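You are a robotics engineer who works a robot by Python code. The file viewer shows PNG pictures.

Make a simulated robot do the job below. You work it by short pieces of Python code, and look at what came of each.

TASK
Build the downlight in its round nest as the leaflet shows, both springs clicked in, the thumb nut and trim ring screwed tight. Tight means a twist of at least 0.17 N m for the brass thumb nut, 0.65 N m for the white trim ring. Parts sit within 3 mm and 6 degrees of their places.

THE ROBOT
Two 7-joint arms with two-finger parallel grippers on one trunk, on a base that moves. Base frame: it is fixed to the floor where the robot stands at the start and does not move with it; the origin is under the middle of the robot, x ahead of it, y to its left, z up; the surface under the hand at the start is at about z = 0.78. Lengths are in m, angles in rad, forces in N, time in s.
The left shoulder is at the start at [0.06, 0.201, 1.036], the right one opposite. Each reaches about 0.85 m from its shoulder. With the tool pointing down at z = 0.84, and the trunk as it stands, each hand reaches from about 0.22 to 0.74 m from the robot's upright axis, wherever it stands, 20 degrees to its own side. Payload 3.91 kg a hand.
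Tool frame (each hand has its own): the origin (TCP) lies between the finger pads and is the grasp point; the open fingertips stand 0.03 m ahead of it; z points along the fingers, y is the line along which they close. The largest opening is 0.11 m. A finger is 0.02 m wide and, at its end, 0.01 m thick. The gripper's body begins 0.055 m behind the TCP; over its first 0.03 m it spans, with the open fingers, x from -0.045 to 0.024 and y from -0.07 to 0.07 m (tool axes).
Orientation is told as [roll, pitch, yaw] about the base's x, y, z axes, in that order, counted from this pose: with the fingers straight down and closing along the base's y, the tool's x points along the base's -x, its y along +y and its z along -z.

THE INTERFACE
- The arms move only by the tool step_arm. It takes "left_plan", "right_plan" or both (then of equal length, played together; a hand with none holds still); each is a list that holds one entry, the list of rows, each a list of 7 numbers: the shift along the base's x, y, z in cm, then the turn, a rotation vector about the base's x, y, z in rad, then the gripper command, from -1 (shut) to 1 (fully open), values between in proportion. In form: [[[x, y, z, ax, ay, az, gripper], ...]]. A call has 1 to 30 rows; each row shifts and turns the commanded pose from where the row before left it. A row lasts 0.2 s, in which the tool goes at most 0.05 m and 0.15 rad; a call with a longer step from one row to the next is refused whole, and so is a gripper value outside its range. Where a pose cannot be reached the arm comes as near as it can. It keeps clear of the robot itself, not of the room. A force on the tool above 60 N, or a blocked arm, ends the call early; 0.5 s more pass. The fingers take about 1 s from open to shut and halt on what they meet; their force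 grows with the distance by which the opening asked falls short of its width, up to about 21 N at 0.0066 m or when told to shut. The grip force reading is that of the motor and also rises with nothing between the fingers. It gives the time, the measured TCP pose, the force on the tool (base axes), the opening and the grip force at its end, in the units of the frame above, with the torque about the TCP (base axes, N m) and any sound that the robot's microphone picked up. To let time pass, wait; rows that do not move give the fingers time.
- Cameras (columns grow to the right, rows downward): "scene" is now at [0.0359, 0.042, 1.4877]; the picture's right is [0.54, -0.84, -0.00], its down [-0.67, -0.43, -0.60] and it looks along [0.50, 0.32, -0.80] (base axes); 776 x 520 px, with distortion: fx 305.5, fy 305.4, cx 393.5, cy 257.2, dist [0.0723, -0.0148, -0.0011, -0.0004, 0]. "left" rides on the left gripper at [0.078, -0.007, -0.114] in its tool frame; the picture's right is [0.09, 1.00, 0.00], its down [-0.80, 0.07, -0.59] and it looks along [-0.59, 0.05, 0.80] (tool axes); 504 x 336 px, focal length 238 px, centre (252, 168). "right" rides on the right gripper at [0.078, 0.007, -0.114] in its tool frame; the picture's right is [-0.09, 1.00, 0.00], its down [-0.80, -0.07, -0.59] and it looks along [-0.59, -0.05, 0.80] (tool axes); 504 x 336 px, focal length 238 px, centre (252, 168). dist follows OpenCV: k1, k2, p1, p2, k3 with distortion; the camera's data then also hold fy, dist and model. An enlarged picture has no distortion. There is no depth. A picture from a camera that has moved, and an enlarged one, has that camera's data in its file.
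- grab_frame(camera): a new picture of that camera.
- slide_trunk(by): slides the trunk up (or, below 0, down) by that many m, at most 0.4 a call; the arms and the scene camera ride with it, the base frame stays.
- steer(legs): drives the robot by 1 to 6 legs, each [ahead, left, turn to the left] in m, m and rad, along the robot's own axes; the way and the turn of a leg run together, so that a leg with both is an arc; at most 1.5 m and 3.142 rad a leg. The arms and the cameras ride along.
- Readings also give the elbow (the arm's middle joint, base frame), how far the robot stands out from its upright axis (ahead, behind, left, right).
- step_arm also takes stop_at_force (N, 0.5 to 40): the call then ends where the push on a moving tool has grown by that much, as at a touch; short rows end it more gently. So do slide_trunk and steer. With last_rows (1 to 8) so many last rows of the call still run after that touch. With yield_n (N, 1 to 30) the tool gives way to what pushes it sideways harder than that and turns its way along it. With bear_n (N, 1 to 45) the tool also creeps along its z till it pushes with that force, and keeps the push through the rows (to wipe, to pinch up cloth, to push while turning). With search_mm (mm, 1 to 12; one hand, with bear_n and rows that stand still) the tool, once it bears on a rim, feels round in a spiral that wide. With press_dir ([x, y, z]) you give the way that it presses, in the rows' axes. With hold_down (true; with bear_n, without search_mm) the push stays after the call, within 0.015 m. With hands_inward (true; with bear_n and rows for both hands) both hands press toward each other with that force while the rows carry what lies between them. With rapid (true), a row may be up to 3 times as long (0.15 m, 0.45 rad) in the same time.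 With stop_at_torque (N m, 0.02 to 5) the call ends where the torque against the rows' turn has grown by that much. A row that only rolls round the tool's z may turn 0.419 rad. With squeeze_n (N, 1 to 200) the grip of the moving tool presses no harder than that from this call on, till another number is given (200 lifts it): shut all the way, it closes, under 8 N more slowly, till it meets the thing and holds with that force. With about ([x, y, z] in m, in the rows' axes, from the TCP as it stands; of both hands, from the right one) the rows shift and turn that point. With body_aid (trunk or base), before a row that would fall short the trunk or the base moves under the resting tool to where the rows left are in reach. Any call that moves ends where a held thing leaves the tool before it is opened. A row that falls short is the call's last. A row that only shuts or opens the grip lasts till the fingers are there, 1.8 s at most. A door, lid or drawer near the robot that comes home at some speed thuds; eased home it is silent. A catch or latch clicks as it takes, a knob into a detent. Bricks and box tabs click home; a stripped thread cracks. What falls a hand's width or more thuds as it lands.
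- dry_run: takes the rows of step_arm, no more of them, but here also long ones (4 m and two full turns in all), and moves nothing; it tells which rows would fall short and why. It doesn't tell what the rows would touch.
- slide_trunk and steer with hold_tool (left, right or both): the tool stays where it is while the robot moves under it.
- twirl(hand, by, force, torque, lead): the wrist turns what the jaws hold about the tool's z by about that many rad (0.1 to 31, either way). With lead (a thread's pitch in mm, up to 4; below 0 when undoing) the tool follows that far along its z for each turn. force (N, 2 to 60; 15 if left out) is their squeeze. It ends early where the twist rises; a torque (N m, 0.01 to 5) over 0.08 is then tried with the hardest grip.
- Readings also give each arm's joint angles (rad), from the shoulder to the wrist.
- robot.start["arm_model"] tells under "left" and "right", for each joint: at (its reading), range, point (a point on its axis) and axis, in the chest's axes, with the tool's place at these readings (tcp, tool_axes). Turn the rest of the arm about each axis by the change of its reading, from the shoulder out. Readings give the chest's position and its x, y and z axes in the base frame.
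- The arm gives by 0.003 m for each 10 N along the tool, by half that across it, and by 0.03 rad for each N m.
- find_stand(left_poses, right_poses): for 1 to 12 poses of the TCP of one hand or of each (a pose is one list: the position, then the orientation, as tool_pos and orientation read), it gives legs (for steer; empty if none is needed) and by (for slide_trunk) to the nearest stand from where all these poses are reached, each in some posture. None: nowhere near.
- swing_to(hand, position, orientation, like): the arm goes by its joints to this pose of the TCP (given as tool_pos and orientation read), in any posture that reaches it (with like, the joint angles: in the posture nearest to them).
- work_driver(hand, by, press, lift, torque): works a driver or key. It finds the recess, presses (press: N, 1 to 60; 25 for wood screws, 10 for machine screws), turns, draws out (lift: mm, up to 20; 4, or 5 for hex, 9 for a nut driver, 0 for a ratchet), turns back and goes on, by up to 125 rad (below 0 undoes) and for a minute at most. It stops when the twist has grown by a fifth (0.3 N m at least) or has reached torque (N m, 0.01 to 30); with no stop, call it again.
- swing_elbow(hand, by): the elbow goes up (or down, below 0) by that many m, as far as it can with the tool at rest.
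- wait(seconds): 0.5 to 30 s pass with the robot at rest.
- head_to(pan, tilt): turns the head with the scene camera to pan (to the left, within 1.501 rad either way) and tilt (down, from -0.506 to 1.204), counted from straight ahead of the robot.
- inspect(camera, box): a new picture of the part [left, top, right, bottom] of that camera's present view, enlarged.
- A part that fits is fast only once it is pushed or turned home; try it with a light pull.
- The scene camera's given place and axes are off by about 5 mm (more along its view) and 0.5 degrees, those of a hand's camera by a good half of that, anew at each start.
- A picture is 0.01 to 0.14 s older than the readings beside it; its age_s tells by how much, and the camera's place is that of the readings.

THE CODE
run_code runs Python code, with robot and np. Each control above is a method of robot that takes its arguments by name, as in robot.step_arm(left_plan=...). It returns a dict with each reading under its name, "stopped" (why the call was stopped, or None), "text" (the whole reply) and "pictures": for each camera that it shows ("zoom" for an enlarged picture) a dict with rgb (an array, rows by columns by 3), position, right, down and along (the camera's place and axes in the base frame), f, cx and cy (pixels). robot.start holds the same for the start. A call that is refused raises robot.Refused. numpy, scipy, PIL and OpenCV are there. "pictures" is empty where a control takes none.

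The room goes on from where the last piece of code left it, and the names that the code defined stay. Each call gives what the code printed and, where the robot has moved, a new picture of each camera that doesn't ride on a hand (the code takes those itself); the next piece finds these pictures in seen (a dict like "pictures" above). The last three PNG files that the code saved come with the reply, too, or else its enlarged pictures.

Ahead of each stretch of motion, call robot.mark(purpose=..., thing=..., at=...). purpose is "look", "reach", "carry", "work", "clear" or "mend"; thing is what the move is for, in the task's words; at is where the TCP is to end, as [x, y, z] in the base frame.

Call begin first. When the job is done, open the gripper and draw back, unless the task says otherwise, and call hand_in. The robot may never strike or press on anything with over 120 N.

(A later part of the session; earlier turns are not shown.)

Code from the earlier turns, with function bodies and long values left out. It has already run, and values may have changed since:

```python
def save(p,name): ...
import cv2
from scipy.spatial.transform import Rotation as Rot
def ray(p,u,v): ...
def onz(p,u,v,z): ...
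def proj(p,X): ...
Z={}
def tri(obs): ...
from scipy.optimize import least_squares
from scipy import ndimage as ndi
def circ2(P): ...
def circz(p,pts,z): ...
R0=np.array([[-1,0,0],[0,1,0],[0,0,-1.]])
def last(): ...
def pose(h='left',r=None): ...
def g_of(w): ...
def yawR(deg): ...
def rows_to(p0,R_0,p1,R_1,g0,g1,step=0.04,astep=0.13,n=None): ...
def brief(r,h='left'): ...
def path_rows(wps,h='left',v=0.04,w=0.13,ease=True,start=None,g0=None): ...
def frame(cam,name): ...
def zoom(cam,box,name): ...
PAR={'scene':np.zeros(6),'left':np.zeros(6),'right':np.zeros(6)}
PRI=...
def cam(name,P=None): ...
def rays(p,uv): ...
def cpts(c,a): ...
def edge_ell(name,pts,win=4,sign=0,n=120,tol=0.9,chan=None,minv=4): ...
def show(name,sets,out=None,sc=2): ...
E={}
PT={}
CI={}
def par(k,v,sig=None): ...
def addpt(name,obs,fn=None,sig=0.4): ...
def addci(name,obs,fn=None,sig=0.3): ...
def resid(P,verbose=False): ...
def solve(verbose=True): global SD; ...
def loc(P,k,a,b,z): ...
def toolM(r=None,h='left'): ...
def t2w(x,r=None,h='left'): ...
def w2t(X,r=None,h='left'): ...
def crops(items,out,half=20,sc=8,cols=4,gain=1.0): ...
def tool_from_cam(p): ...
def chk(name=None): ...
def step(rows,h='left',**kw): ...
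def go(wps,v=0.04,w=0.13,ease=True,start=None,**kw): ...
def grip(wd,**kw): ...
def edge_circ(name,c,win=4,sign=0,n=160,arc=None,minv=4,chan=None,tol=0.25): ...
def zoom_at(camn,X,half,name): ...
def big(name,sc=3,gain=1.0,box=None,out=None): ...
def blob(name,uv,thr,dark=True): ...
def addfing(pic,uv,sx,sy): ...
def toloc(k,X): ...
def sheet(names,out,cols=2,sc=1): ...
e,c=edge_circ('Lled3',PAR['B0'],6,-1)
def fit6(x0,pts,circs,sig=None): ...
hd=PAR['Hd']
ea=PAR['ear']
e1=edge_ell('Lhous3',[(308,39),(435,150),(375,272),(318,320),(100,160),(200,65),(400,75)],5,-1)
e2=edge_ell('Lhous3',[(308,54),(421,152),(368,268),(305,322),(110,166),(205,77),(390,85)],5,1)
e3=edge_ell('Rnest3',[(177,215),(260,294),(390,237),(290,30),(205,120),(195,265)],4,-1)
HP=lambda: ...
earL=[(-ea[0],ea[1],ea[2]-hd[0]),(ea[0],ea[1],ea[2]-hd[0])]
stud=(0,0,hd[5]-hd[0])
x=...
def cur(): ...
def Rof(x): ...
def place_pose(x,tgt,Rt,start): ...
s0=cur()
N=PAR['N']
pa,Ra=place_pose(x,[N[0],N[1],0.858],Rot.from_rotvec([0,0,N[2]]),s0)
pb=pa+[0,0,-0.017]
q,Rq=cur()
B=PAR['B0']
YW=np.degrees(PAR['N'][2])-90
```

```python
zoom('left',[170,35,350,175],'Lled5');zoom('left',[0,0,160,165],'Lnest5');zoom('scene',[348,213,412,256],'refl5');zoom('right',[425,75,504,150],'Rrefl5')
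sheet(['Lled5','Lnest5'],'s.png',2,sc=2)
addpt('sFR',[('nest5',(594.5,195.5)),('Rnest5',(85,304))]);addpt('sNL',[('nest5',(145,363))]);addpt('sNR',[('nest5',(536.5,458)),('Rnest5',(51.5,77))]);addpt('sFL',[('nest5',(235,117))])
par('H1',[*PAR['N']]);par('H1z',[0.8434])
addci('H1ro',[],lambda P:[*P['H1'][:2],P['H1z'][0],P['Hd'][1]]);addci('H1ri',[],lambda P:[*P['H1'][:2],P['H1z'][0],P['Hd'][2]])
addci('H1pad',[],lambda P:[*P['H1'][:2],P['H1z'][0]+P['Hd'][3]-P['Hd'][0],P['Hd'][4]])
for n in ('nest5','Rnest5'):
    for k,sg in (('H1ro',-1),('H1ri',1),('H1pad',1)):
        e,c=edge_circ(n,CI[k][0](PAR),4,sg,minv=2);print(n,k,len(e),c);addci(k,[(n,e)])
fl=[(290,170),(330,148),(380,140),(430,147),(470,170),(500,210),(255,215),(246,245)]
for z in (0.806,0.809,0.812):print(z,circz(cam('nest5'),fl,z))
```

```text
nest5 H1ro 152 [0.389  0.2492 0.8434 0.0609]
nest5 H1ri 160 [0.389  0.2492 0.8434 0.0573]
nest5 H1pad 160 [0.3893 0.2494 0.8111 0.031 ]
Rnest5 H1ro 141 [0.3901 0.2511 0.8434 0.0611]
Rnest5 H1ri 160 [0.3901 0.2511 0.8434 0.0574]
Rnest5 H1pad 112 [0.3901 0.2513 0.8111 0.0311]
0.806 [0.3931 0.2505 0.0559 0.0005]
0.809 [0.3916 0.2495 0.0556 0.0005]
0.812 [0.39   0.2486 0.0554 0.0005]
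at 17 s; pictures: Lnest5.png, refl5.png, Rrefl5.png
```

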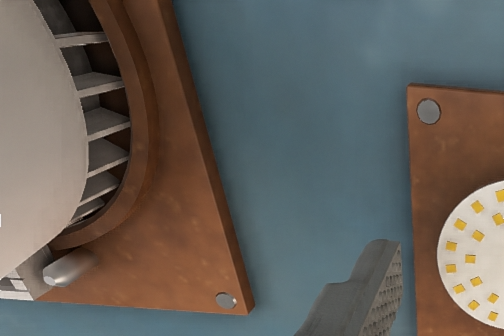

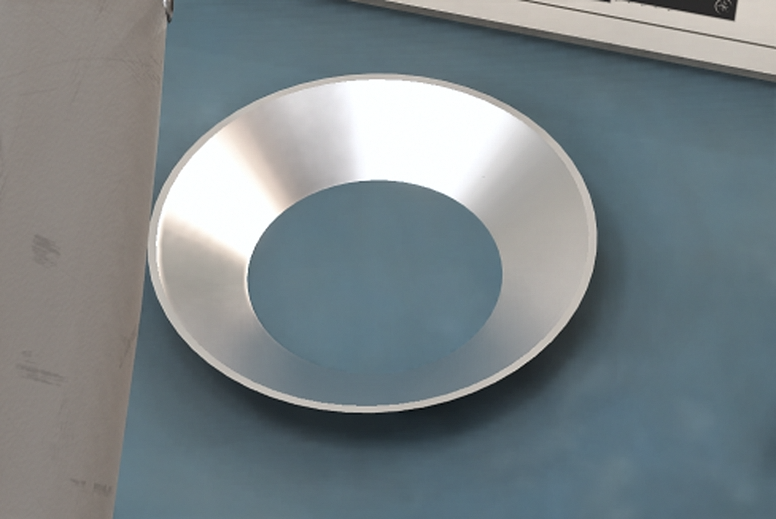

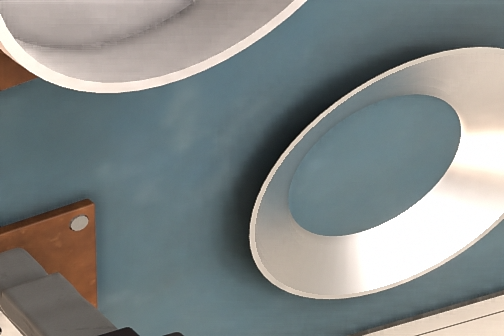

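```python
for n in ('Rnest0','Rnest3','Rnest4','Rnest5','nest0','diff1','nest3','nest4','nest5'): print(n,Z[n]['position'],Z[n]['along'],Z[n]['right'])
_par=par
def par(k,v,sig=None):
    if k.startswith('shot'): sig=[.0007]*3+[.0017]*3
    _par(k,v,sig)
for k in PRI:
    if k.startswith('shot'): PRI[k]=(np.zeros(6),np.array([.0007]*3+[.0017]*3))
addpt('sFR',[('Lnest5',(225,301))],sig=0.3);addpt('tNL',[('Lnest5',(428.5,111.5)),('Rrefl5',(80,223))],sig=0.25);addpt('pFR',[('Lnest5',(49,281))],sig=0.5)
e,c=edge_circ('Lled5',PAR['B0'],6,-1);print(c,len(e));addci('Bo',[('Lled5',e)],sig=0.2)
CI['Ro'][1].clear();CI['Ri'][1].clear()
E['refl5','Ro']=edge_ell('refl5',[(148,245),(380,73),(597,240),(372,412),(220,120),(530,360),(210,360),(530,116)],5,-1)
E['refl5','Ri']=edge_ell('refl5',[(248,277),(378,180),(502,275),(375,375),(290,207),(465,206)],4,1)
E['Rrefl5','Ro']=edge_ell('Rrefl5',[(249,235),(490,47),(325,298),(500,220),(330,110),(410,65),(420,275)],4,-1)
E['Rrefl5','Ri']=edge_ell('Rrefl5',[(288,200),(420,95),(461,130),(330,236),(400,213),(445,170),(340,122)],4,1)
addci('Ro',[(p,E[p,'Ro']) for p in ('refl5','Rrefl5','Lrings0')],sig=0.3);addci('Ri',[(p,E[p,'Ri']) for p in ('refl5','Rrefl5','Lrings0')],sig=0.3)
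solve();print(PAR['N'],PAR['H1'],PAR['H1z'],PAR['F0'],SD['F0'],PAR['B0'])
for k in PAR:
    if k.startswith('shot_left'): print(k,PAR[k]*1000)
show('Lled5',[e]);show('refl5',[E['refl5','Ro'],E['refl5','Ri']],sc=1)
show('Lled3',[proj(cam('Lled3'),cpts(PAR['B0']-[0,0,dz,0],np.linspace(0,6.3,80)))-.5 for dz in (0,0.003)],sc=3)
```

```text
Rnest0 [0.2993 0.0045 1.2112] [ 0.5913 -0.0528 -0.8048] [ 0.0883  0.9961 -0.0005]
Rnest3 [0.3003 0.0058 1.2113] [ 0.592  -0.051  -0.8042] [0.0865 0.9962 0.0005]
Rnest4 [0.3003 0.0058 1.2113] [ 0.5919 -0.0511 -0.8043] [0.0866 0.9962 0.0005]
Rnest5 [0.3003 0.0058 1.2114] [ 0.5921 -0.0509 -0.8042] [0.0866 0.9962 0.0006]
nest0 [0.0359 0.042  1.4877] [ 0.5046  0.3227 -0.8008] [ 0.5386 -0.8426 -0.0001]
diff1 [0.0376 0.0414 1.4877] [ 0.5037  0.323  -0.8012] [ 0.5386 -0.8426 -0.0011]
nest3 [0.0363 0.0419 1.4868] [ 0.5044  0.3227 -0.8009] [ 0.5386 -0.8426 -0.0003]
nest4 [0.0364 0.0419 1.4868] [ 0.5044  0.3227 -0.8009] [ 0.5386 -0.8426 -0.0003]
nest5 [0.0373 0.0419 1.4868] [ 0.5039  0.3227 -0.8012] [ 0.5386 -0.8426 -0.0006]
[0.5764 0.257  0.8009 0.0289] 160
sFL [0.426  0.3481 0.789 ] [('nest0', 0.21), ('Lnest0', 0.49), ('Rnest0', 0.37), ('Lscr3', 0.11), ('nest5', 0.24)]
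pFL [0.3857 0.3196 0.8064] [('nest0', 0.07), ('Lnest0', 0.7), ('Rnest0', 0.64)]
sFR [0.4765 0.1907 0.789 ] [('nest0', 0.13), ('Lnest0', 0.12), ('Rnest0', 0.33), ('nest3', 0.17), ('Rnest3', 0.09), ('nest5', 0.19), ('Rnest5', 0.2), ('Lnest5', 0.04)]
pFR [0.4271 0.1904 0.8064] [('nest0', 0.24), ('Lnest0', 0.27), ('Rnest0', 0.31), ('Lnest5', 0.17)]
sNL [0.3026 0.3085 0.789 ] [('nest0', 0.23), ('Lnest0', 0.37), ('nest3', 0.09), ('nest5', 0.19)]
pNL [0.352  0.3088 0.8064] [('nest0', 0.1), ('Lnest0', 0.24), ('Rnest0', 0.35), ('Lear3', 0.06)]
sNR [0.3531 0.151  0.789 ] [('nest0', 0.15), ('Lnest0', 0.04), ('Rnest0', 0.13), ('nest3', 0.16), ('Rnest3', 0.15), ('nest5', 0.06), ('Rnest5', 0.17)]
pNR [0.3935 0.1796 0.8064] [('nest0', 0.17), ('Lnest0', 0.03), ('Rnest0', 0.34)]
nut [0.6032 0.1538 0.7972] [('tray0', 0.11), ('Ltray0', 0.21), ('Rtray0', 0.18), ('Ltray1', 0.08), ('Lnut2', 0.07)]
tFL [0.5939 0.308  0.7871] [('tray0', 0.27), ('Ltray0', 0.12), ('Rtray0', 0.16)]
tNL [0.5314 0.2878 0.787 ] [('tray0', 0.29), ('Ltray0', 0.13), ('Rtray0', 0.3), ('Lled3', 0.07), ('Lnest5', 0.06), ('Rrefl5', 0.13)]
tNR [0.6186 0.0164 0.7868] [('Rtray0', 0.04), ('Lspr1', 0.14), ('Lspr2', 0.18)]
stud0 [0.7463 0.2002 0.8163] [('Lstud1', 0.06), ('hous0', 0.17), ('Lstud2', 0.05)]
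earLN [0.6907 0.2504 0.8027] [('Lear1', 0.03), ('hous0', 0.21), ('Lear2', 0.02)]
earLF [0.7113 0.2665 0.8027] [('Lear1', 0.06), ('hous0', 0.3), ('Lear2', 0.1)]
sp1 [0.6217 0.1151 0.8264] [('Lspr1', 0.01), ('Lspr2', 0.01)]
sp2 [0.6382 0.062  0.8252] [('Lspr1', 0.07), ('Lspr2', 0.07)]
f_LfA1_1_-1 [0.663  0.1539 0.8934] [('LfA1', 0.01)]
f_LfB1_1_1 [0.7011 0.1815 0.8936] [('LfB1', 0.11)]
f_LfB1_-1_1 [0.7128 0.1654 0.8937] [('LfB1', 0.6)]
f_Lnest0_1_-1 [0.3321 0.2307 1.0161] [('Lnest0', 0.1)]
f_Lnest0_-1_-1 [0.3519 0.2307 1.016 ] [('Lnest0', 0.05)]
f_Lrings0_1_1 [0.332  0.3423 1.016 ] [('Lrings0', 0.04)]
f_Lrings0_-1_1 [0.3519 0.3423 1.016 ] [('Lrings0', 0.49)]
Hro [0.7463 0.2002 0.8363 0.0608] [('hous0', 0.12), ('Lhous1', 0.09), ('Lhous2', 0.06)]
Hri [0.7463 0.2002 0.8363 0.0572] [('hous0', 0.13), ('Lhous1', 0.1), ('Lhous2', 0.06)]
Hpad [0.7463 0.2002 0.8042 0.0308] [('hous0', 0.67), ('Lhous1', 0.19)]
To [0.3432 0.4481 0.7935 0.0725] [('rings0', 0.41), ('Lrings0', 0.14)]
Ti [0.3432 0.4481 0.7935 0.0551] [('rings0', 0.22)]
Ro [0.5196 0.4078 0.7944 0.0554] [('refl5', 0.07), ('Rrefl5', 0.08), ('Lrings0', 0.4)]
Ri [0.5196 0.4078 0.78   0.0318] [('refl5', 0.06), ('Rrefl5', 0.1), ('Lrings0', 0.19)]
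Do [0.4717 0.5507 0.8015 0.0601] [('diff1', 0.06), ('Lrings0', 0.3)]
Di [0.4717 0.5507 0.8015 0.0545] [('diff1', 0.04)]
Bo [0.5758 0.2569 0.8007 0.029 ] [('tray0', 0.12), ('Ltray0', 0.14), ('Lled3', 0.09), ('Lled5', 0.05)]
H1ro [0.3893 0.2496 0.8436 0.0608] [('nest5', 0.1), ('Rnest5', 0.09)]
H1ri [0.3893 0.2496 0.8436 0.0572] [('nest5', 0.09), ('Rnest5', 0.07)]
H1pad [0.3893 0.2496 0.8115 0.0308] [('nest5', 0.15), ('Rnest5', 0.18)]
cost 60.467936222389184
scene [-1.0979  1.8304  2.4895 -2.0305 -3.1938 -2.2417] sd [1.5 1.3 1.7 1.6 1.8 1.8]
left [-0.8074 -1.3175  1.011   0.1523 -4.5965  0.7661] sd [0.3 0.4 1.  1.7 1.8 1.5]
right [-0.0994 -2.5957  1.7583  0.0364 -5.8287 -0.837 ] sd [1.  1.1 1.4 1.9 2.1 1.9]
[0.3896 0.2496 0.3106] [ 0.3893  0.2496 -3.8235] [0.8436] [0.5196 0.4078 0.7944 0.0554 0.78   0.0318] [0.0008 0.0007 0.0013 0.0001 0.0014 0.0001] [0.5758 0.2569 0.8007 0.029 ]
shot_left_3.30 [ 0.32    0.1553  0.1158 -0.0719 -0.0329  0.8164]
shot_left_0.00 [ 0.0468  0.0615  0.4231  0.3584 -0.6618  0.4266]
shot_left_5.00 [-0.0781  0.1324 -0.1305  0.5853  0.0469 -1.4603]
shot_left_9.80 [ 0.4001 -0.4196 -0.2707 -0.3945  0.4261 -0.1525]
shot_left_16.70 [-0.5474  0.0402  0.0787 -0.0839  0.3503 -0.0842]
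at 17 s; pictures: Lled5_o.png, refl5_o.png, Lled3_o.png
```

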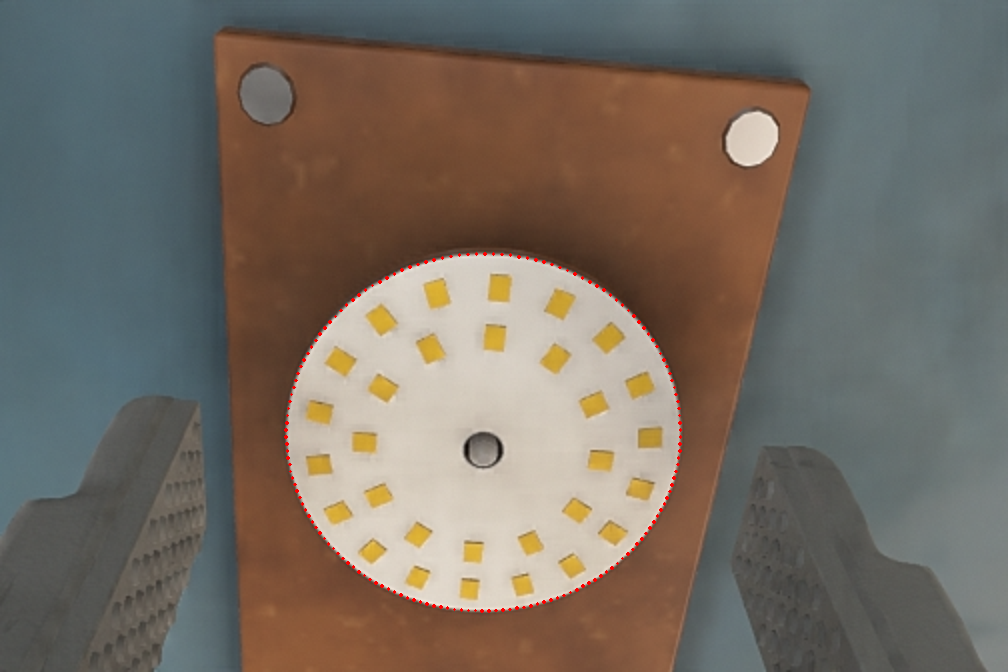

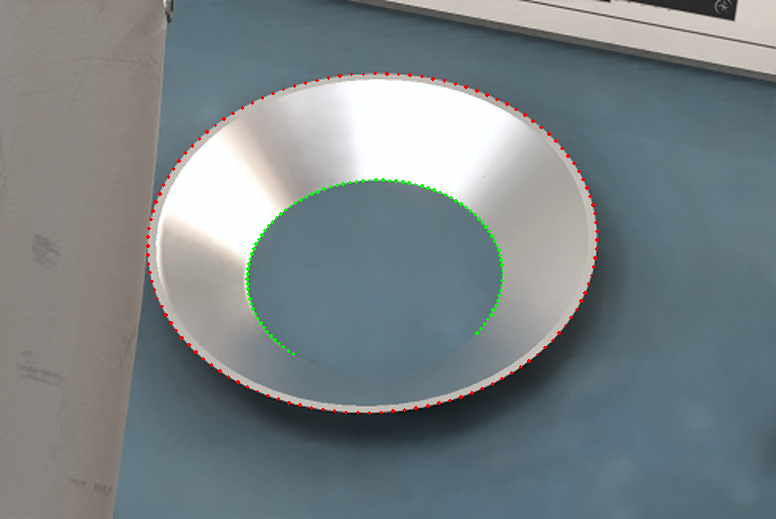

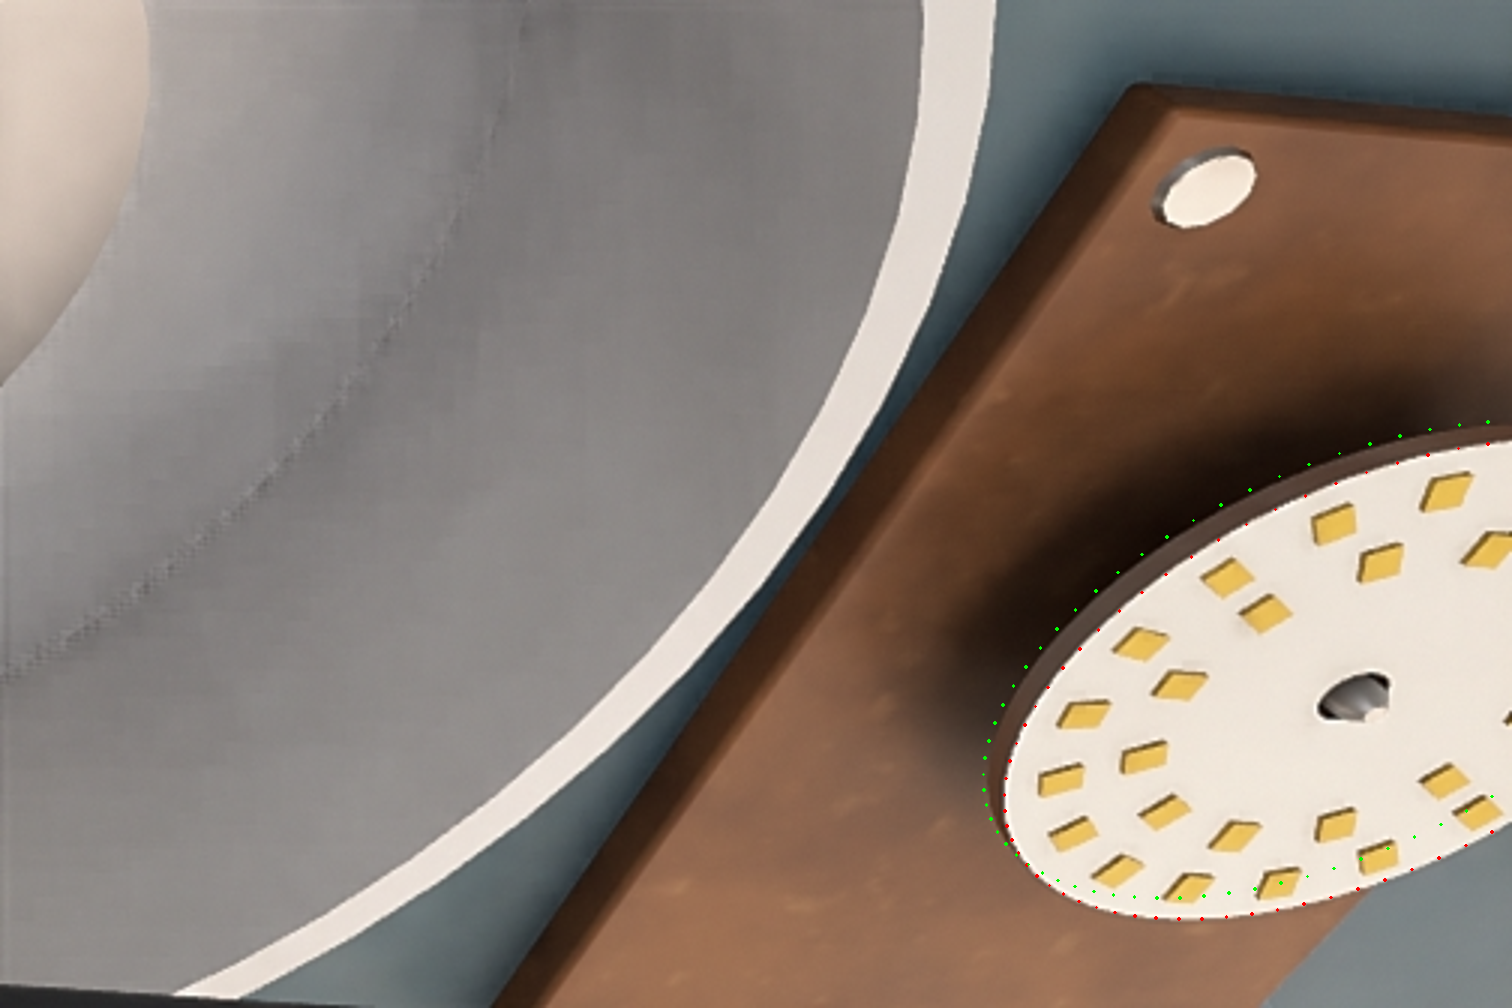

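```python
def cur():
    p=robot.grab_frame(camera='left')['pictures']['left'];q,Mt=tool_from_cam(p)
    k='shot_left_%.2f'%last()['t']
    if k in PAR:
        s=PAR[k];o=np.array(p['position']);dR=Rot.from_rotvec(s[3:]);q=o+s[:3]+dR.apply(q-o);Mt=dR.as_matrix()@Mt
    return q,Rot.from_matrix(Mt@R0)
PAR['H1'][2]=PAR['N'][2];PRI['H1']=(PAR['H1'].copy(),np.array([.01,.01,.05]))
B=PAR['B0']
robot.mark(purpose='reach',thing='LED board',at=[float(B[0]),float(B[1]),0.8267])
r=go([((B[0],B[1],0.8267),yawR(YW),0.068)],v=0.01,start=cur())
chk()
r=grip(0,squeeze_n=12)
chk('L6');zoom('left',[180,75,335,190],'Lled6')
e,c=edge_circ('Lled6',PAR['B0'],6,-1);print(c,len(e))
```

```text
t 17.6 pos [0.5766, 0.258, 0.8264] ori [  0.3   0.3 -72.4] F [0.0, -0.7, -0.7] M [0.01, 0.01, 0.02] w 0.0682 gf 0.0 stopped: None
   > left joints allow a turn about the tool's z of: [2.269, -4.712]
cam-tool [0.5757 0.2587 0.8259] [  0.25   0.33 -72.31] | read-cam [ 0.9 -0.7  0.5] [ 0.04 -0.04 -0.05] | cmd-cam [ 0.1 -1.8  0.8] [-0.25 -0.33  0.1 ]
t 19.2 pos [0.5764, 0.2575, 0.8269] ori [ -0.1   0.  -72.2] F [0.5, 0.5, -0.7] M [0.0, -0.01, 0.01] w 0.0554 gf 10.5 stopped: None
   > left joints allow a turn about the tool's z of: [2.269, -4.712]
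cam-tool [0.576  0.2581 0.8265] [ -0.03   0.15 -72.39] | read-cam [ 0.4 -0.6  0.4] [-0.09 -0.15  0.14] | cmd-cam [-0.2 -1.2  0.2] [ 0.03 -0.15  0.18]
[0.5761 0.2579 0.8007 0.0288] 139
at 19 s; pictures: scene, L6.png, Lled6.png
```

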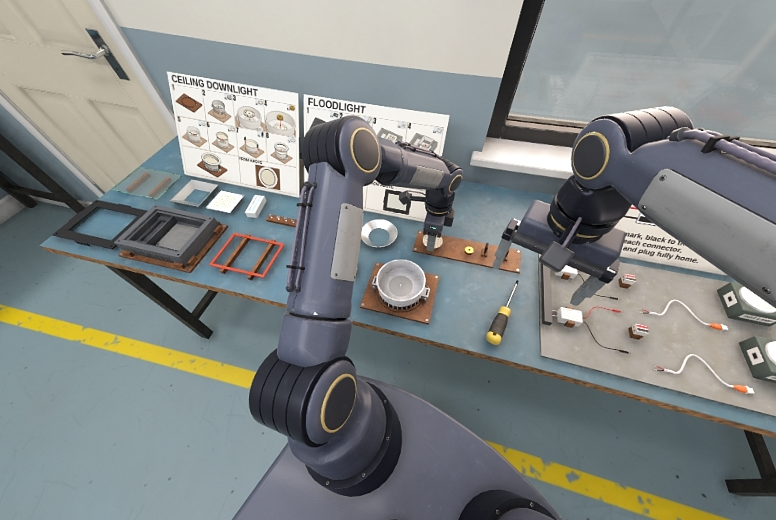

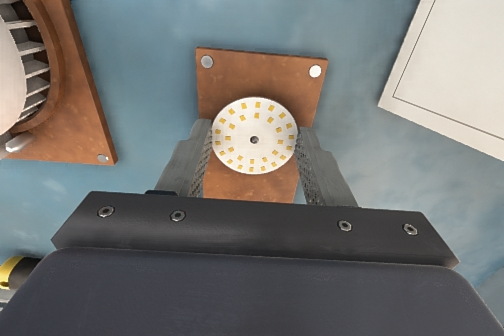

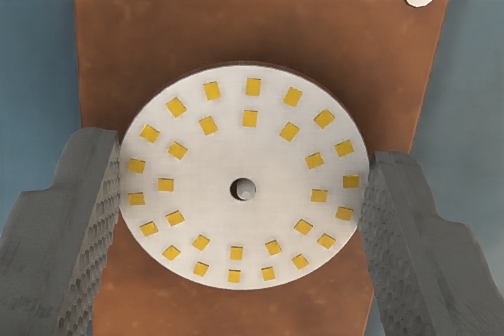

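```python
s0=cur();q=s0[0];H=PAR['H1']
robot.mark(purpose='carry',thing='LED board',at=[float(H[0]),float(H[1]),0.841])
r=go([((q[0],q[1],0.845),None,None),((q[0]-0.025,q[1],0.878),None,None),((q[0]-0.07,q[1]-0.003,0.892),None,None),((H[0]+0.015,H[1],0.892),yawR(YW),None),((H[0],H[1],0.878),None,None),((H[0],H[1],0.856),None,None)],v=0.022,start=s0)
chk('L7');zoom('left',[130,25,380,205],'Lhous7');zoom('left',[180,75,335,190],'Lled7')
for k,sg in (('H1ro',-1),('H1ri',1)):
    e,c=edge_circ('Lhous7',CI[k][0](PAR),5,sg);print(k,len(e),c)
e,c=edge_circ('Lled7',[*cur()[0][:2],cur()[0][2]-0.0258,0.029],6,-1);print(c,len(e))
```

```text
t 22.3 pos [0.3882, 0.2488, 0.8567] ori [  0.2  -0.2 -72.1] F [0.0, 0.4, 0.0] M [0.03, -0.01, 0.0] w 0.0554 gf 10.8 stopped: None
   > left joints allow a turn about the tool's z of: [2.443, -5.236]
cam-tool [0.3892 0.2497 0.8559] [  0.06  -0.14 -71.98] | read-cam [-1.  -0.9  0.8] [ 0.11 -0.09 -0.09] | cmd-cam [ 0.1 -0.2  0.1] [-0.06  0.14 -0.23]
H1ro 90 [0.3894 0.2505 0.8436 0.061 ]
H1ri 93 [0.3893 0.2505 0.8436 0.0574]
[0.3893 0.2494 0.8301 0.0288] 136
at 22 s; pictures: scene, L7.png, Lhous7.png, Lled7.png
```

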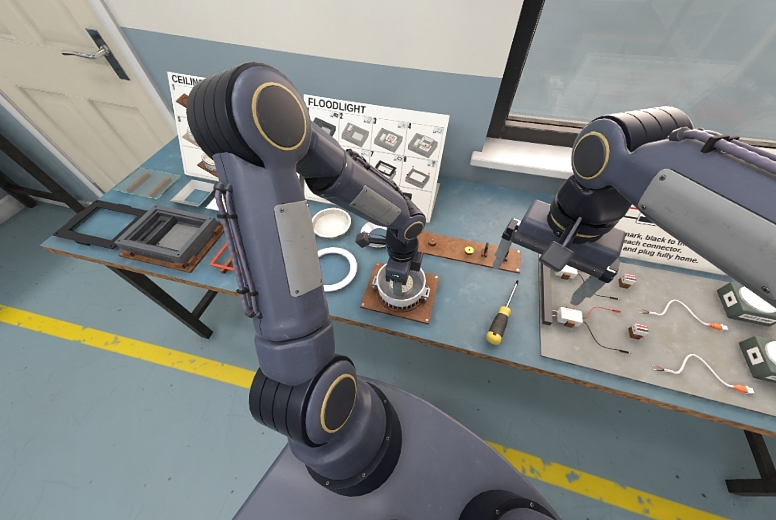

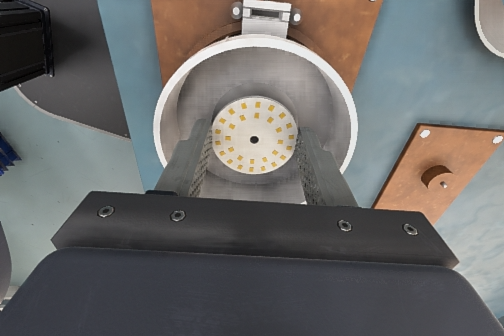

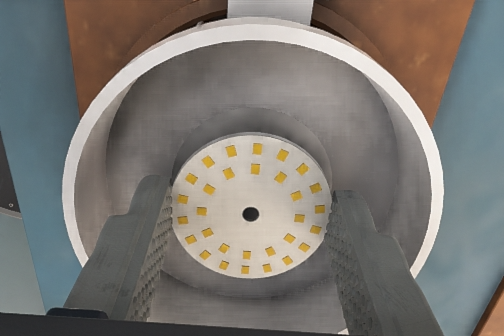

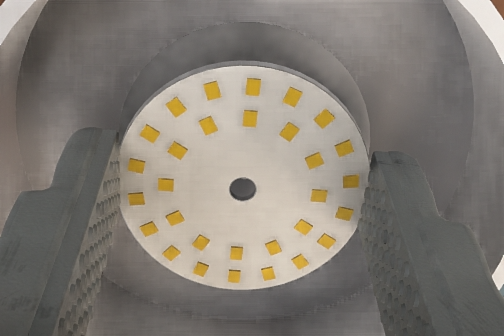

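```python
def housing_obs(n,win=5):
    for k,sg in (('H1ro',-1),('H1ri',1)):
        e,c=edge_circ(n,CI[k][0](PAR),win,sg);print(n,k,len(e),c);addci(k,[(n,e)])
zoom('scene',[365,255,440,315],'nest7');zoom('right',[345,0,495,100],'Rnest7')
for n in ('Lhous7','nest7','Rnest7'): housing_obs(n)
par('B7',[0.3893,0.2494,0.8301])
addci('B7',[],lambda P:[*P['B7'],P['B0'][3]])
es={}
for n in ('Lled7','nest7','Rnest7'):
    es[n],c=edge_circ(n,CI['B7'][0](PAR),6,-1);print(n,c,len(es[n]))
show('nest7',[es['nest7']],sc=1);show('Rnest7',[es['Rnest7']],sc=2)
```

```text
Lhous7 H1ro 90 [0.3894 0.2505 0.8436 0.061 ]
Lhous7 H1ri 93 [0.3893 0.2505 0.8436 0.0574]
nest7 H1ro 115 [0.3893 0.2496 0.8436 0.0608]
nest7 H1ri 119 [0.3893 0.2496 0.8436 0.0573]
Rnest7 H1ro 88 [0.3897 0.2505 0.8436 0.0609]
Rnest7 H1ri 104 [0.3897 0.2505 0.8436 0.0573]
Lled7 [0.3893 0.2494 0.8301 0.0288] 136
nest7 [0.3892 0.2483 0.8301 0.0288] 85
Rnest7 [0.3897 0.249  0.8301 0.0287] 85
at 22 s; pictures: Rnest7.png, nest7_o.png, Rnest7_o.png
```

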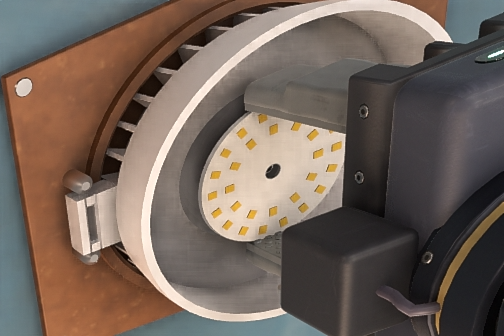

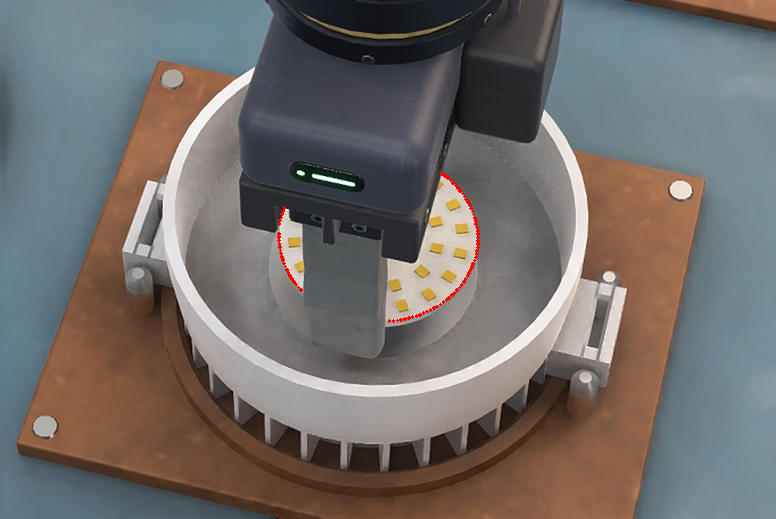

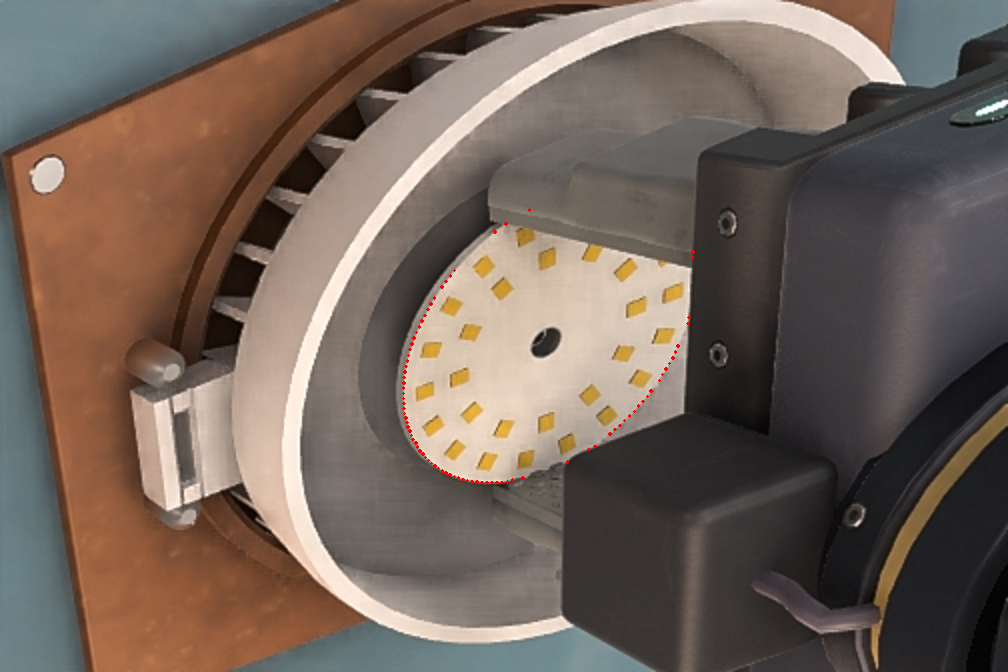

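```python
def rel(ds,**kw):
    s0=cur();return go([(s0[0]+np.array(d[0])/1000,d[1] if len(d)>1 else None,d[2] if len(d)>2 else None) for d in ds],start=s0,**kw)
r=rel([((0.05,1.3,-1.5),),((0.05,1.3,-17),)],v=0.0025,stop_at_force=3)
chk('L8');zoom('left',[180,75,335,190],'Lled8');zoom('right',[345,0,495,100],'Rnest8')
```

```text
t 24.4 pos [0.39, 0.2506, 0.8422] ori [  0.2  -0.2 -72.1] F [0.1, -0.2, 0.1] M [0.0, 0.01, 0.02] w 0.0554 gf 10.8 stopped: stopped in row 8 (left hand): the force on the tool changed by as much as was asked; the commanded pose now lies on the row's line, as far along as the tool got
   > left joints allow a turn about the tool's z of: [2.443, -5.236]
   > stopped in row 8 (left hand): the force on the tool changed by as much as was asked; the commanded pose now lies on the row's line, as far along as the tool got
cam-tool [0.3898 0.2508 0.8423] [  0.13  -0.04 -72.07] | read-cam [ 0.2 -0.2 -0.1] [ 0.04 -0.19 -0.01] | cmd-cam [-0.6  0.2 -3.4] [-0.07 -0.1   0.09]
at 24 s; pictures: scene, L8.png, Lled8.png, Rnest8.png
```

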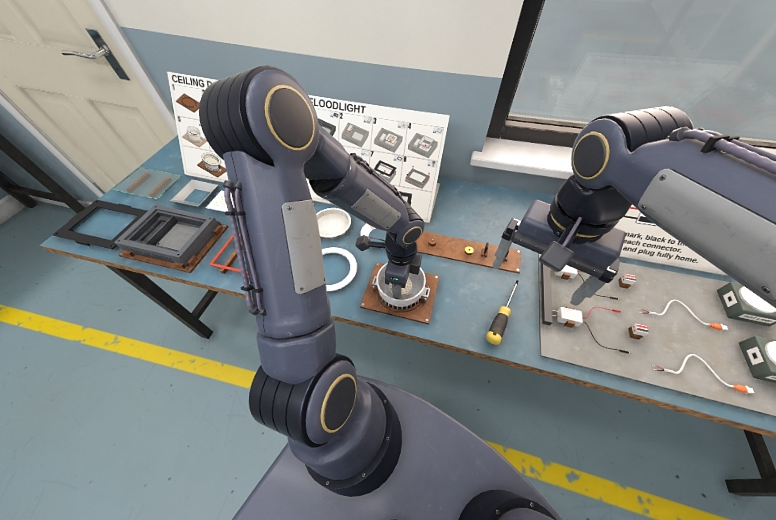

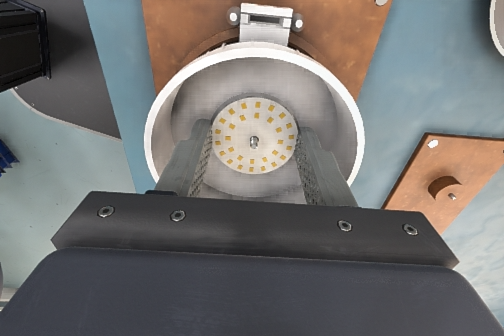

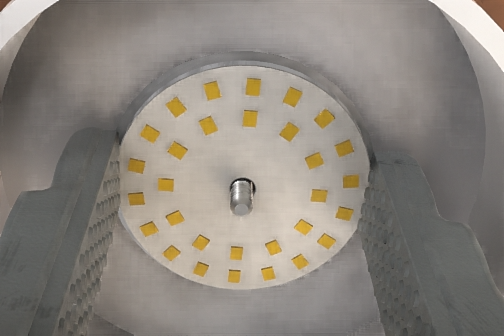

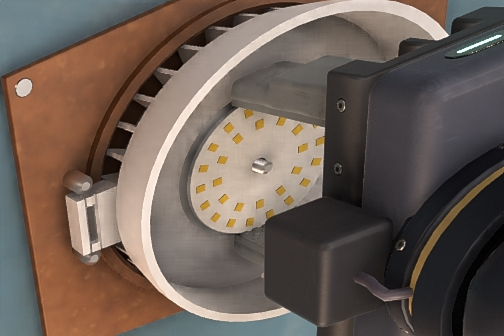

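```python
s0=cur();q=s0[0];n=PAR['nut']
robot.mark(purpose='clear',thing='LED board',at=[float(q[0]),float(q[1]),0.89])
grip(0.066)
robot.mark(purpose='reach',thing='brass thumb nut',at=[float(n[0]),float(n[1]),0.819])
r=go([((q[0],q[1],0.88),None,None),((q[0]+0.025,q[1]-0.011,0.892),yawR(YW),0.06),((n[0]-0.08,n[1]+0.036,0.888),None,0.042),((n[0]-0.008,n[1]+0.004,0.855),None,None),((n[0],n[1],0.833),None,None)],v=0.03,start=cur())
chk('L9');zoom('left',[190,85,320,185],'Lnut9');zoom('scene',[365,255,440,315],'nest9')
```

```text
t 25.2 pos [0.3901, 0.2506, 0.8425] ori [  0.1  -0.2 -72.1] F [-0.1, -0.8, 0.6] M [0.01, 0.01, 0.0] w 0.0655 gf 0.0 stopped: None
   > left joints allow a turn about the tool's z of: [2.443, -5.236]
t 27.8 pos [0.6028, 0.1528, 0.8308] ori [ -0.2  -0.1 -72. ] F [1.4, -0.4, 0.4] M [0.03, -0.02, 0.02] w 0.0418 gf 0.0 stopped: None
   > left joints allow a turn about the tool's z of: [2.269, -4.363]
cam-tool [0.6023 0.1552 0.8305] [ -0.15  -0.03 -72.13] | read-cam [ 0.5 -2.4  0.3] [-0.08 -0.09  0.17] | cmd-cam [ 0.8 -1.4  2.5] [ 0.15  0.03 -0.09]
at 28 s; pictures: scene, L9.png, Lnut9.png, nest9.png
```

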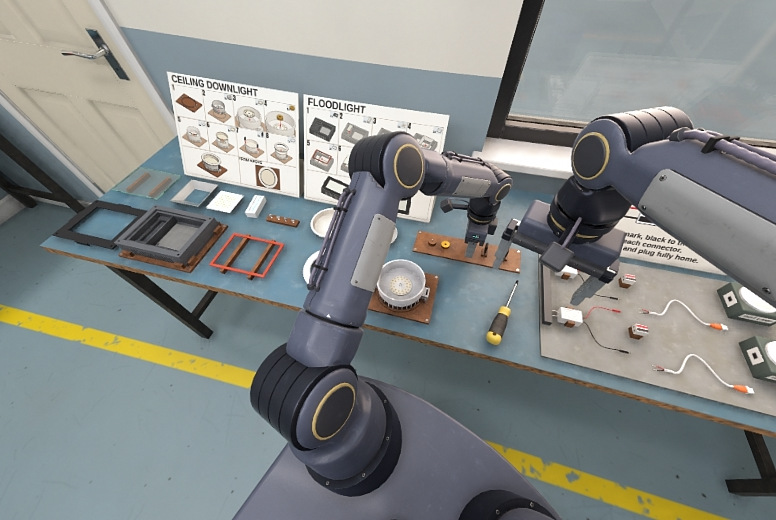

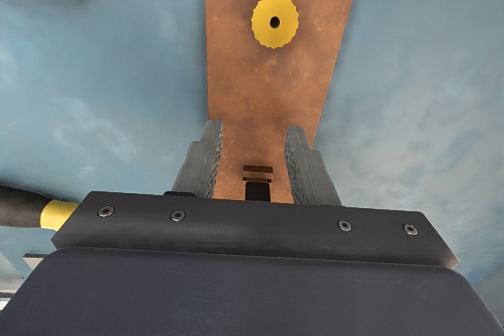

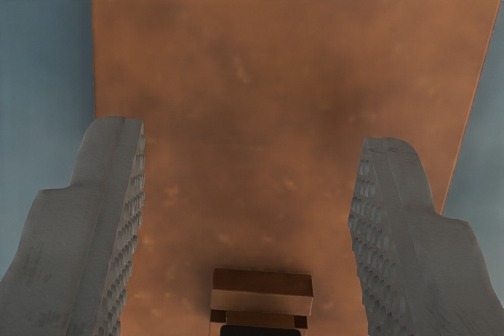

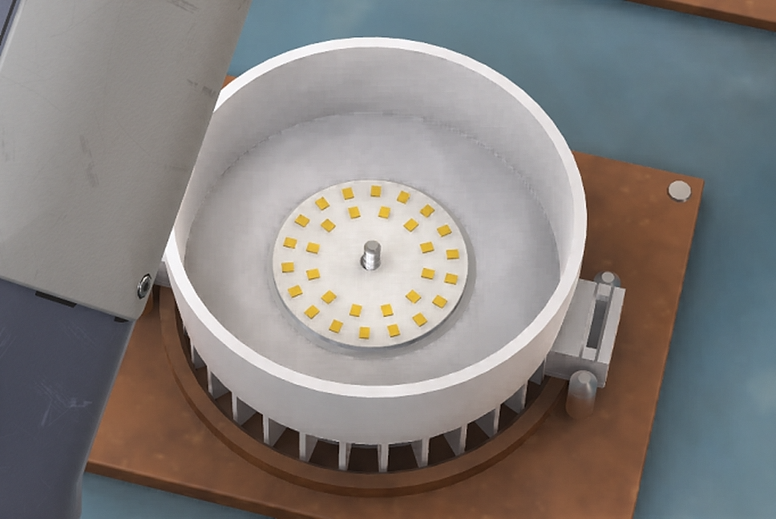

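```python
zoom('left',[225,0,325,60],'Lnut9');zoom('scene',[408,212,528,292],'tray9');zoom('right',[260,110,420,210],'Rtray9')
nb=blob('Lnut9',proj(Z['Lnut9'],onz(Z['L9'],275,22,0.797))[0],60);print(nb)
nn=onz(cam('Lnut9'),nb[0][0]+.5,nb[0][1]+.5,0.7972);print(nn)
e,c=edge_circ('Lnut9',[*nn,0.0128],8,-1,chan=[0,1,0],tol=0.6);print(c)
e,c=edge_circ('nest9',[0.3893,0.2496,0.8145,0.029],6,-1);print('board',c)
for k,sg in (('H1ro',-1),('H1ri',1)):
    e,c=edge_circ('nest9',CI[k][0](PAR),5,sg);print(k,len(e),c)
```

```text
((np.float64(250.55017709563165), np.float64(112.3120818575364)), 2541)
[0.5864 0.22   0.7972]
[0.5865 0.22   0.7972 0.0123]
board [0.3891 0.2501 0.8145 0.0287]
H1ro 132 [0.3893 0.2497 0.8436 0.0608]
H1ri 139 [0.3893 0.2497 0.8436 0.0572]
at 28 s; pictures: Lnut9.png, tray9.png, Rtray9.png
```

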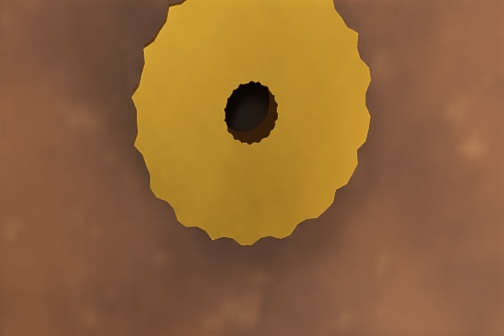

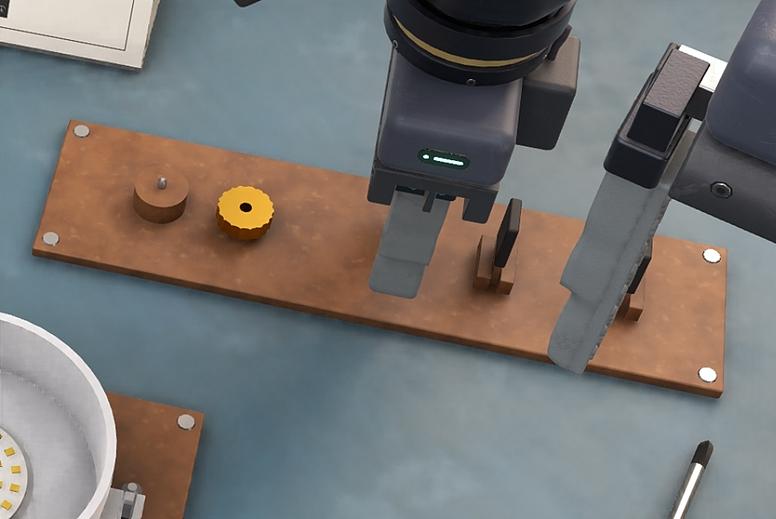

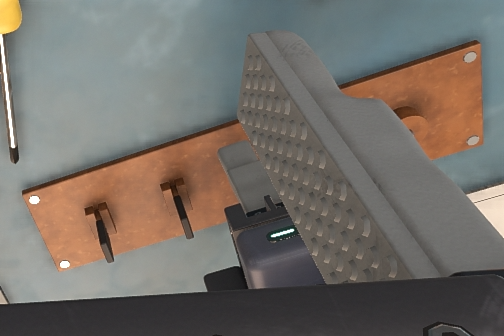

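```python
addpt('nut2',[('Lnut9',nb[0]),('tray9',(245.5,207.5))],lambda P:[*P['nut2'],P['nut'][2]],0.25);par('nut2',[0.5864,0.22])
addpt('tFL',[('tray9',(81.5,131))]);addpt('tNL',[('tray9',(50.5,238.5))]);addpt('tNR',[('tray9',(707.5,374))])
solve(False);print(PAR['nut2'],cur()[0])
n=PAR['nut2']
robot.mark(purpose='reach',thing='brass thumb nut',at=[float(n[0]),float(n[1]),0.819])
r=go([((n[0]+0.002,n[1]-0.008,0.827),yawR(YW),0.042),((n[0],n[1],0.819),None,0.038)],v=0.02,start=cur())
chk('L10');zoom('left',[190,85,320,185],'Lnut10')
nb=blob('Lnut10',proj(cam('Lnut10'),[*n,0.7972])[0],50);print(nb,onz(cam('Lnut10'),nb[0][0]+.5,nb[0][1]+.5,0.7972))
```

```text
cost 62.64720011249812
scene [-1.5122  1.6942  2.3919 -2.0239 -2.7926 -1.718 ] sd [1.4 1.2 1.6 1.5 1.6 1.7]
left [-0.7962 -1.3245  1.1692  0.2196 -4.713   1.1815] sd [0.3 0.4 1.  1.7 1.7 1.5]
right [-0.0432 -2.6852  1.6748  0.132  -6.3305 -0.6616] sd [1.  1.  1.2 1.8 2.  1.9]
[0.5863 0.2202] [0.6022 0.1554 0.8305]
t 29.5 pos [0.5877, 0.2184, 0.8199] ori [  0.4  -0.1 -72.2] F [-0.5, 0.4, -0.7] M [0.01, -0.01, 0.02] w 0.0377 gf 0.2 stopped: None
   > left joints allow a turn about the tool's z of: [2.269, -4.538]
cam-tool [0.5868 0.219  0.8195] [  0.42  -0.12 -72.17] | read-cam [ 0.9 -0.6  0.4] [-0.02  0.06 -0.03] | cmd-cam [-0.6  1.2 -0.5] [-0.42  0.12 -0.05]
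((np.float64(251.99252336448598), np.float64(181.4392523364486)), 535) [0.5865 0.2214 0.7972]
at 30 s; pictures: scene, L10.png, Lnut10.png
```

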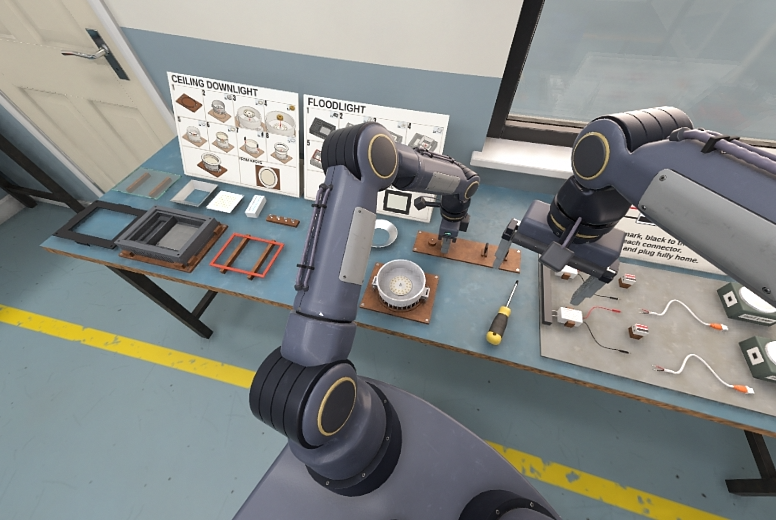

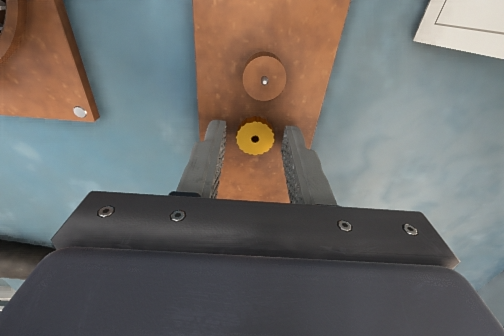

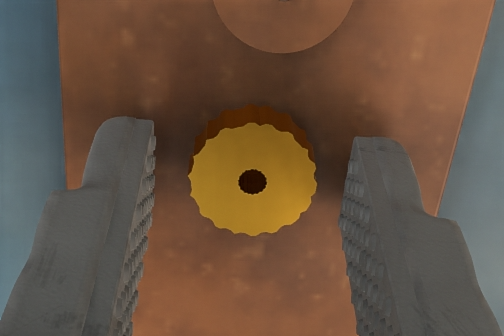

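```python
zoom('left',[30,80,120,140],'Lscr10');zoom('left',[213,110,297,166],'Lnut10');zoom('scene',[412,218,484,266],'tray10')
def nut_outline(name,z):
    im=Z[name]['rgb'].astype(float);m=ndi.gaussian_filter(im[...,1]-im[...,2],0.7);thr=m.max()*0.6;m=m>thr
    lab,n=ndi.label(m);k=np.argmax(np.bincount(lab.ravel())[1:])+1;m=(lab==k)
    cs,h=cv2.findContours(m.astype(np.uint8),cv2.RETR_CCOMP,cv2.CHAIN_APPROX_NONE);cs=sorted(cs,key=len)[::-1];res=[]
    for c in cs[:2]:
        c=c[:,0].astype(float);c=c[(c[:,1]>2)];o,d=rays(cam(name),c+.5);X=o+d*((z-o[2])/d[:,2:]);res.append(np.array(circ2(X)))
    return res
np.set_printoptions(precision=5)
for nme in ('Lnut2','Lnut9','Lnut10','Ltray1','tray9'): print(nme,nut_outline(nme,PAR['nut'][2]))
print(PAR['nut'])
print(proj(cam('Lscr10'),PT['sFR'][0](PAR)),blob('Lscr10',proj(cam('Lscr10'),PT['sFR'][0](PAR))[0],110,False))
q,Rq=cur();M=Rq.as_matrix()@R0;w=last()['left_gripper_width']
show('tray10',[proj(cam('tray10'),q+np.array([[sx*.01,-w/2-dy,z] for sx in(-1,1) for dy in (0.001,) for z in np.linspace(0,0.03,7)])@M.T)-.5],sc=2)
```

```text
Lnut2 [array([0.60339, 0.15379, 0.01212, 0.00024]), array([0.6033 , 0.15375, 0.00281, 0.00006])]
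Lnut9 [array([0.58637, 0.22011, 0.01204, 0.00023]), array([0.5863 , 0.22009, 0.00283, 0.00005])]
Lnut10 [array([0.58664, 0.22118, 0.01198, 0.00024]), array([0.58655, 0.22124, 0.00286, 0.00005])]
Ltray1 [array([0.60337, 0.15381, 0.01205, 0.00022]), array([0.60323, 0.15373, 0.00287, 0.0001 ])]
tray9 [array([0.58653, 0.22031, 0.01192, 0.00023]), array([0.58654, 0.2204 , 0.00304, 0.00015])]
[0.60329 0.15386 0.797  ]
[[264.11732 188.67433]] ((np.float64(280.53836633663366), np.float64(179.4368811881188)), 3232)
at 30 s; pictures: Lnut10.png, tray10.png, tray10_o.png
```

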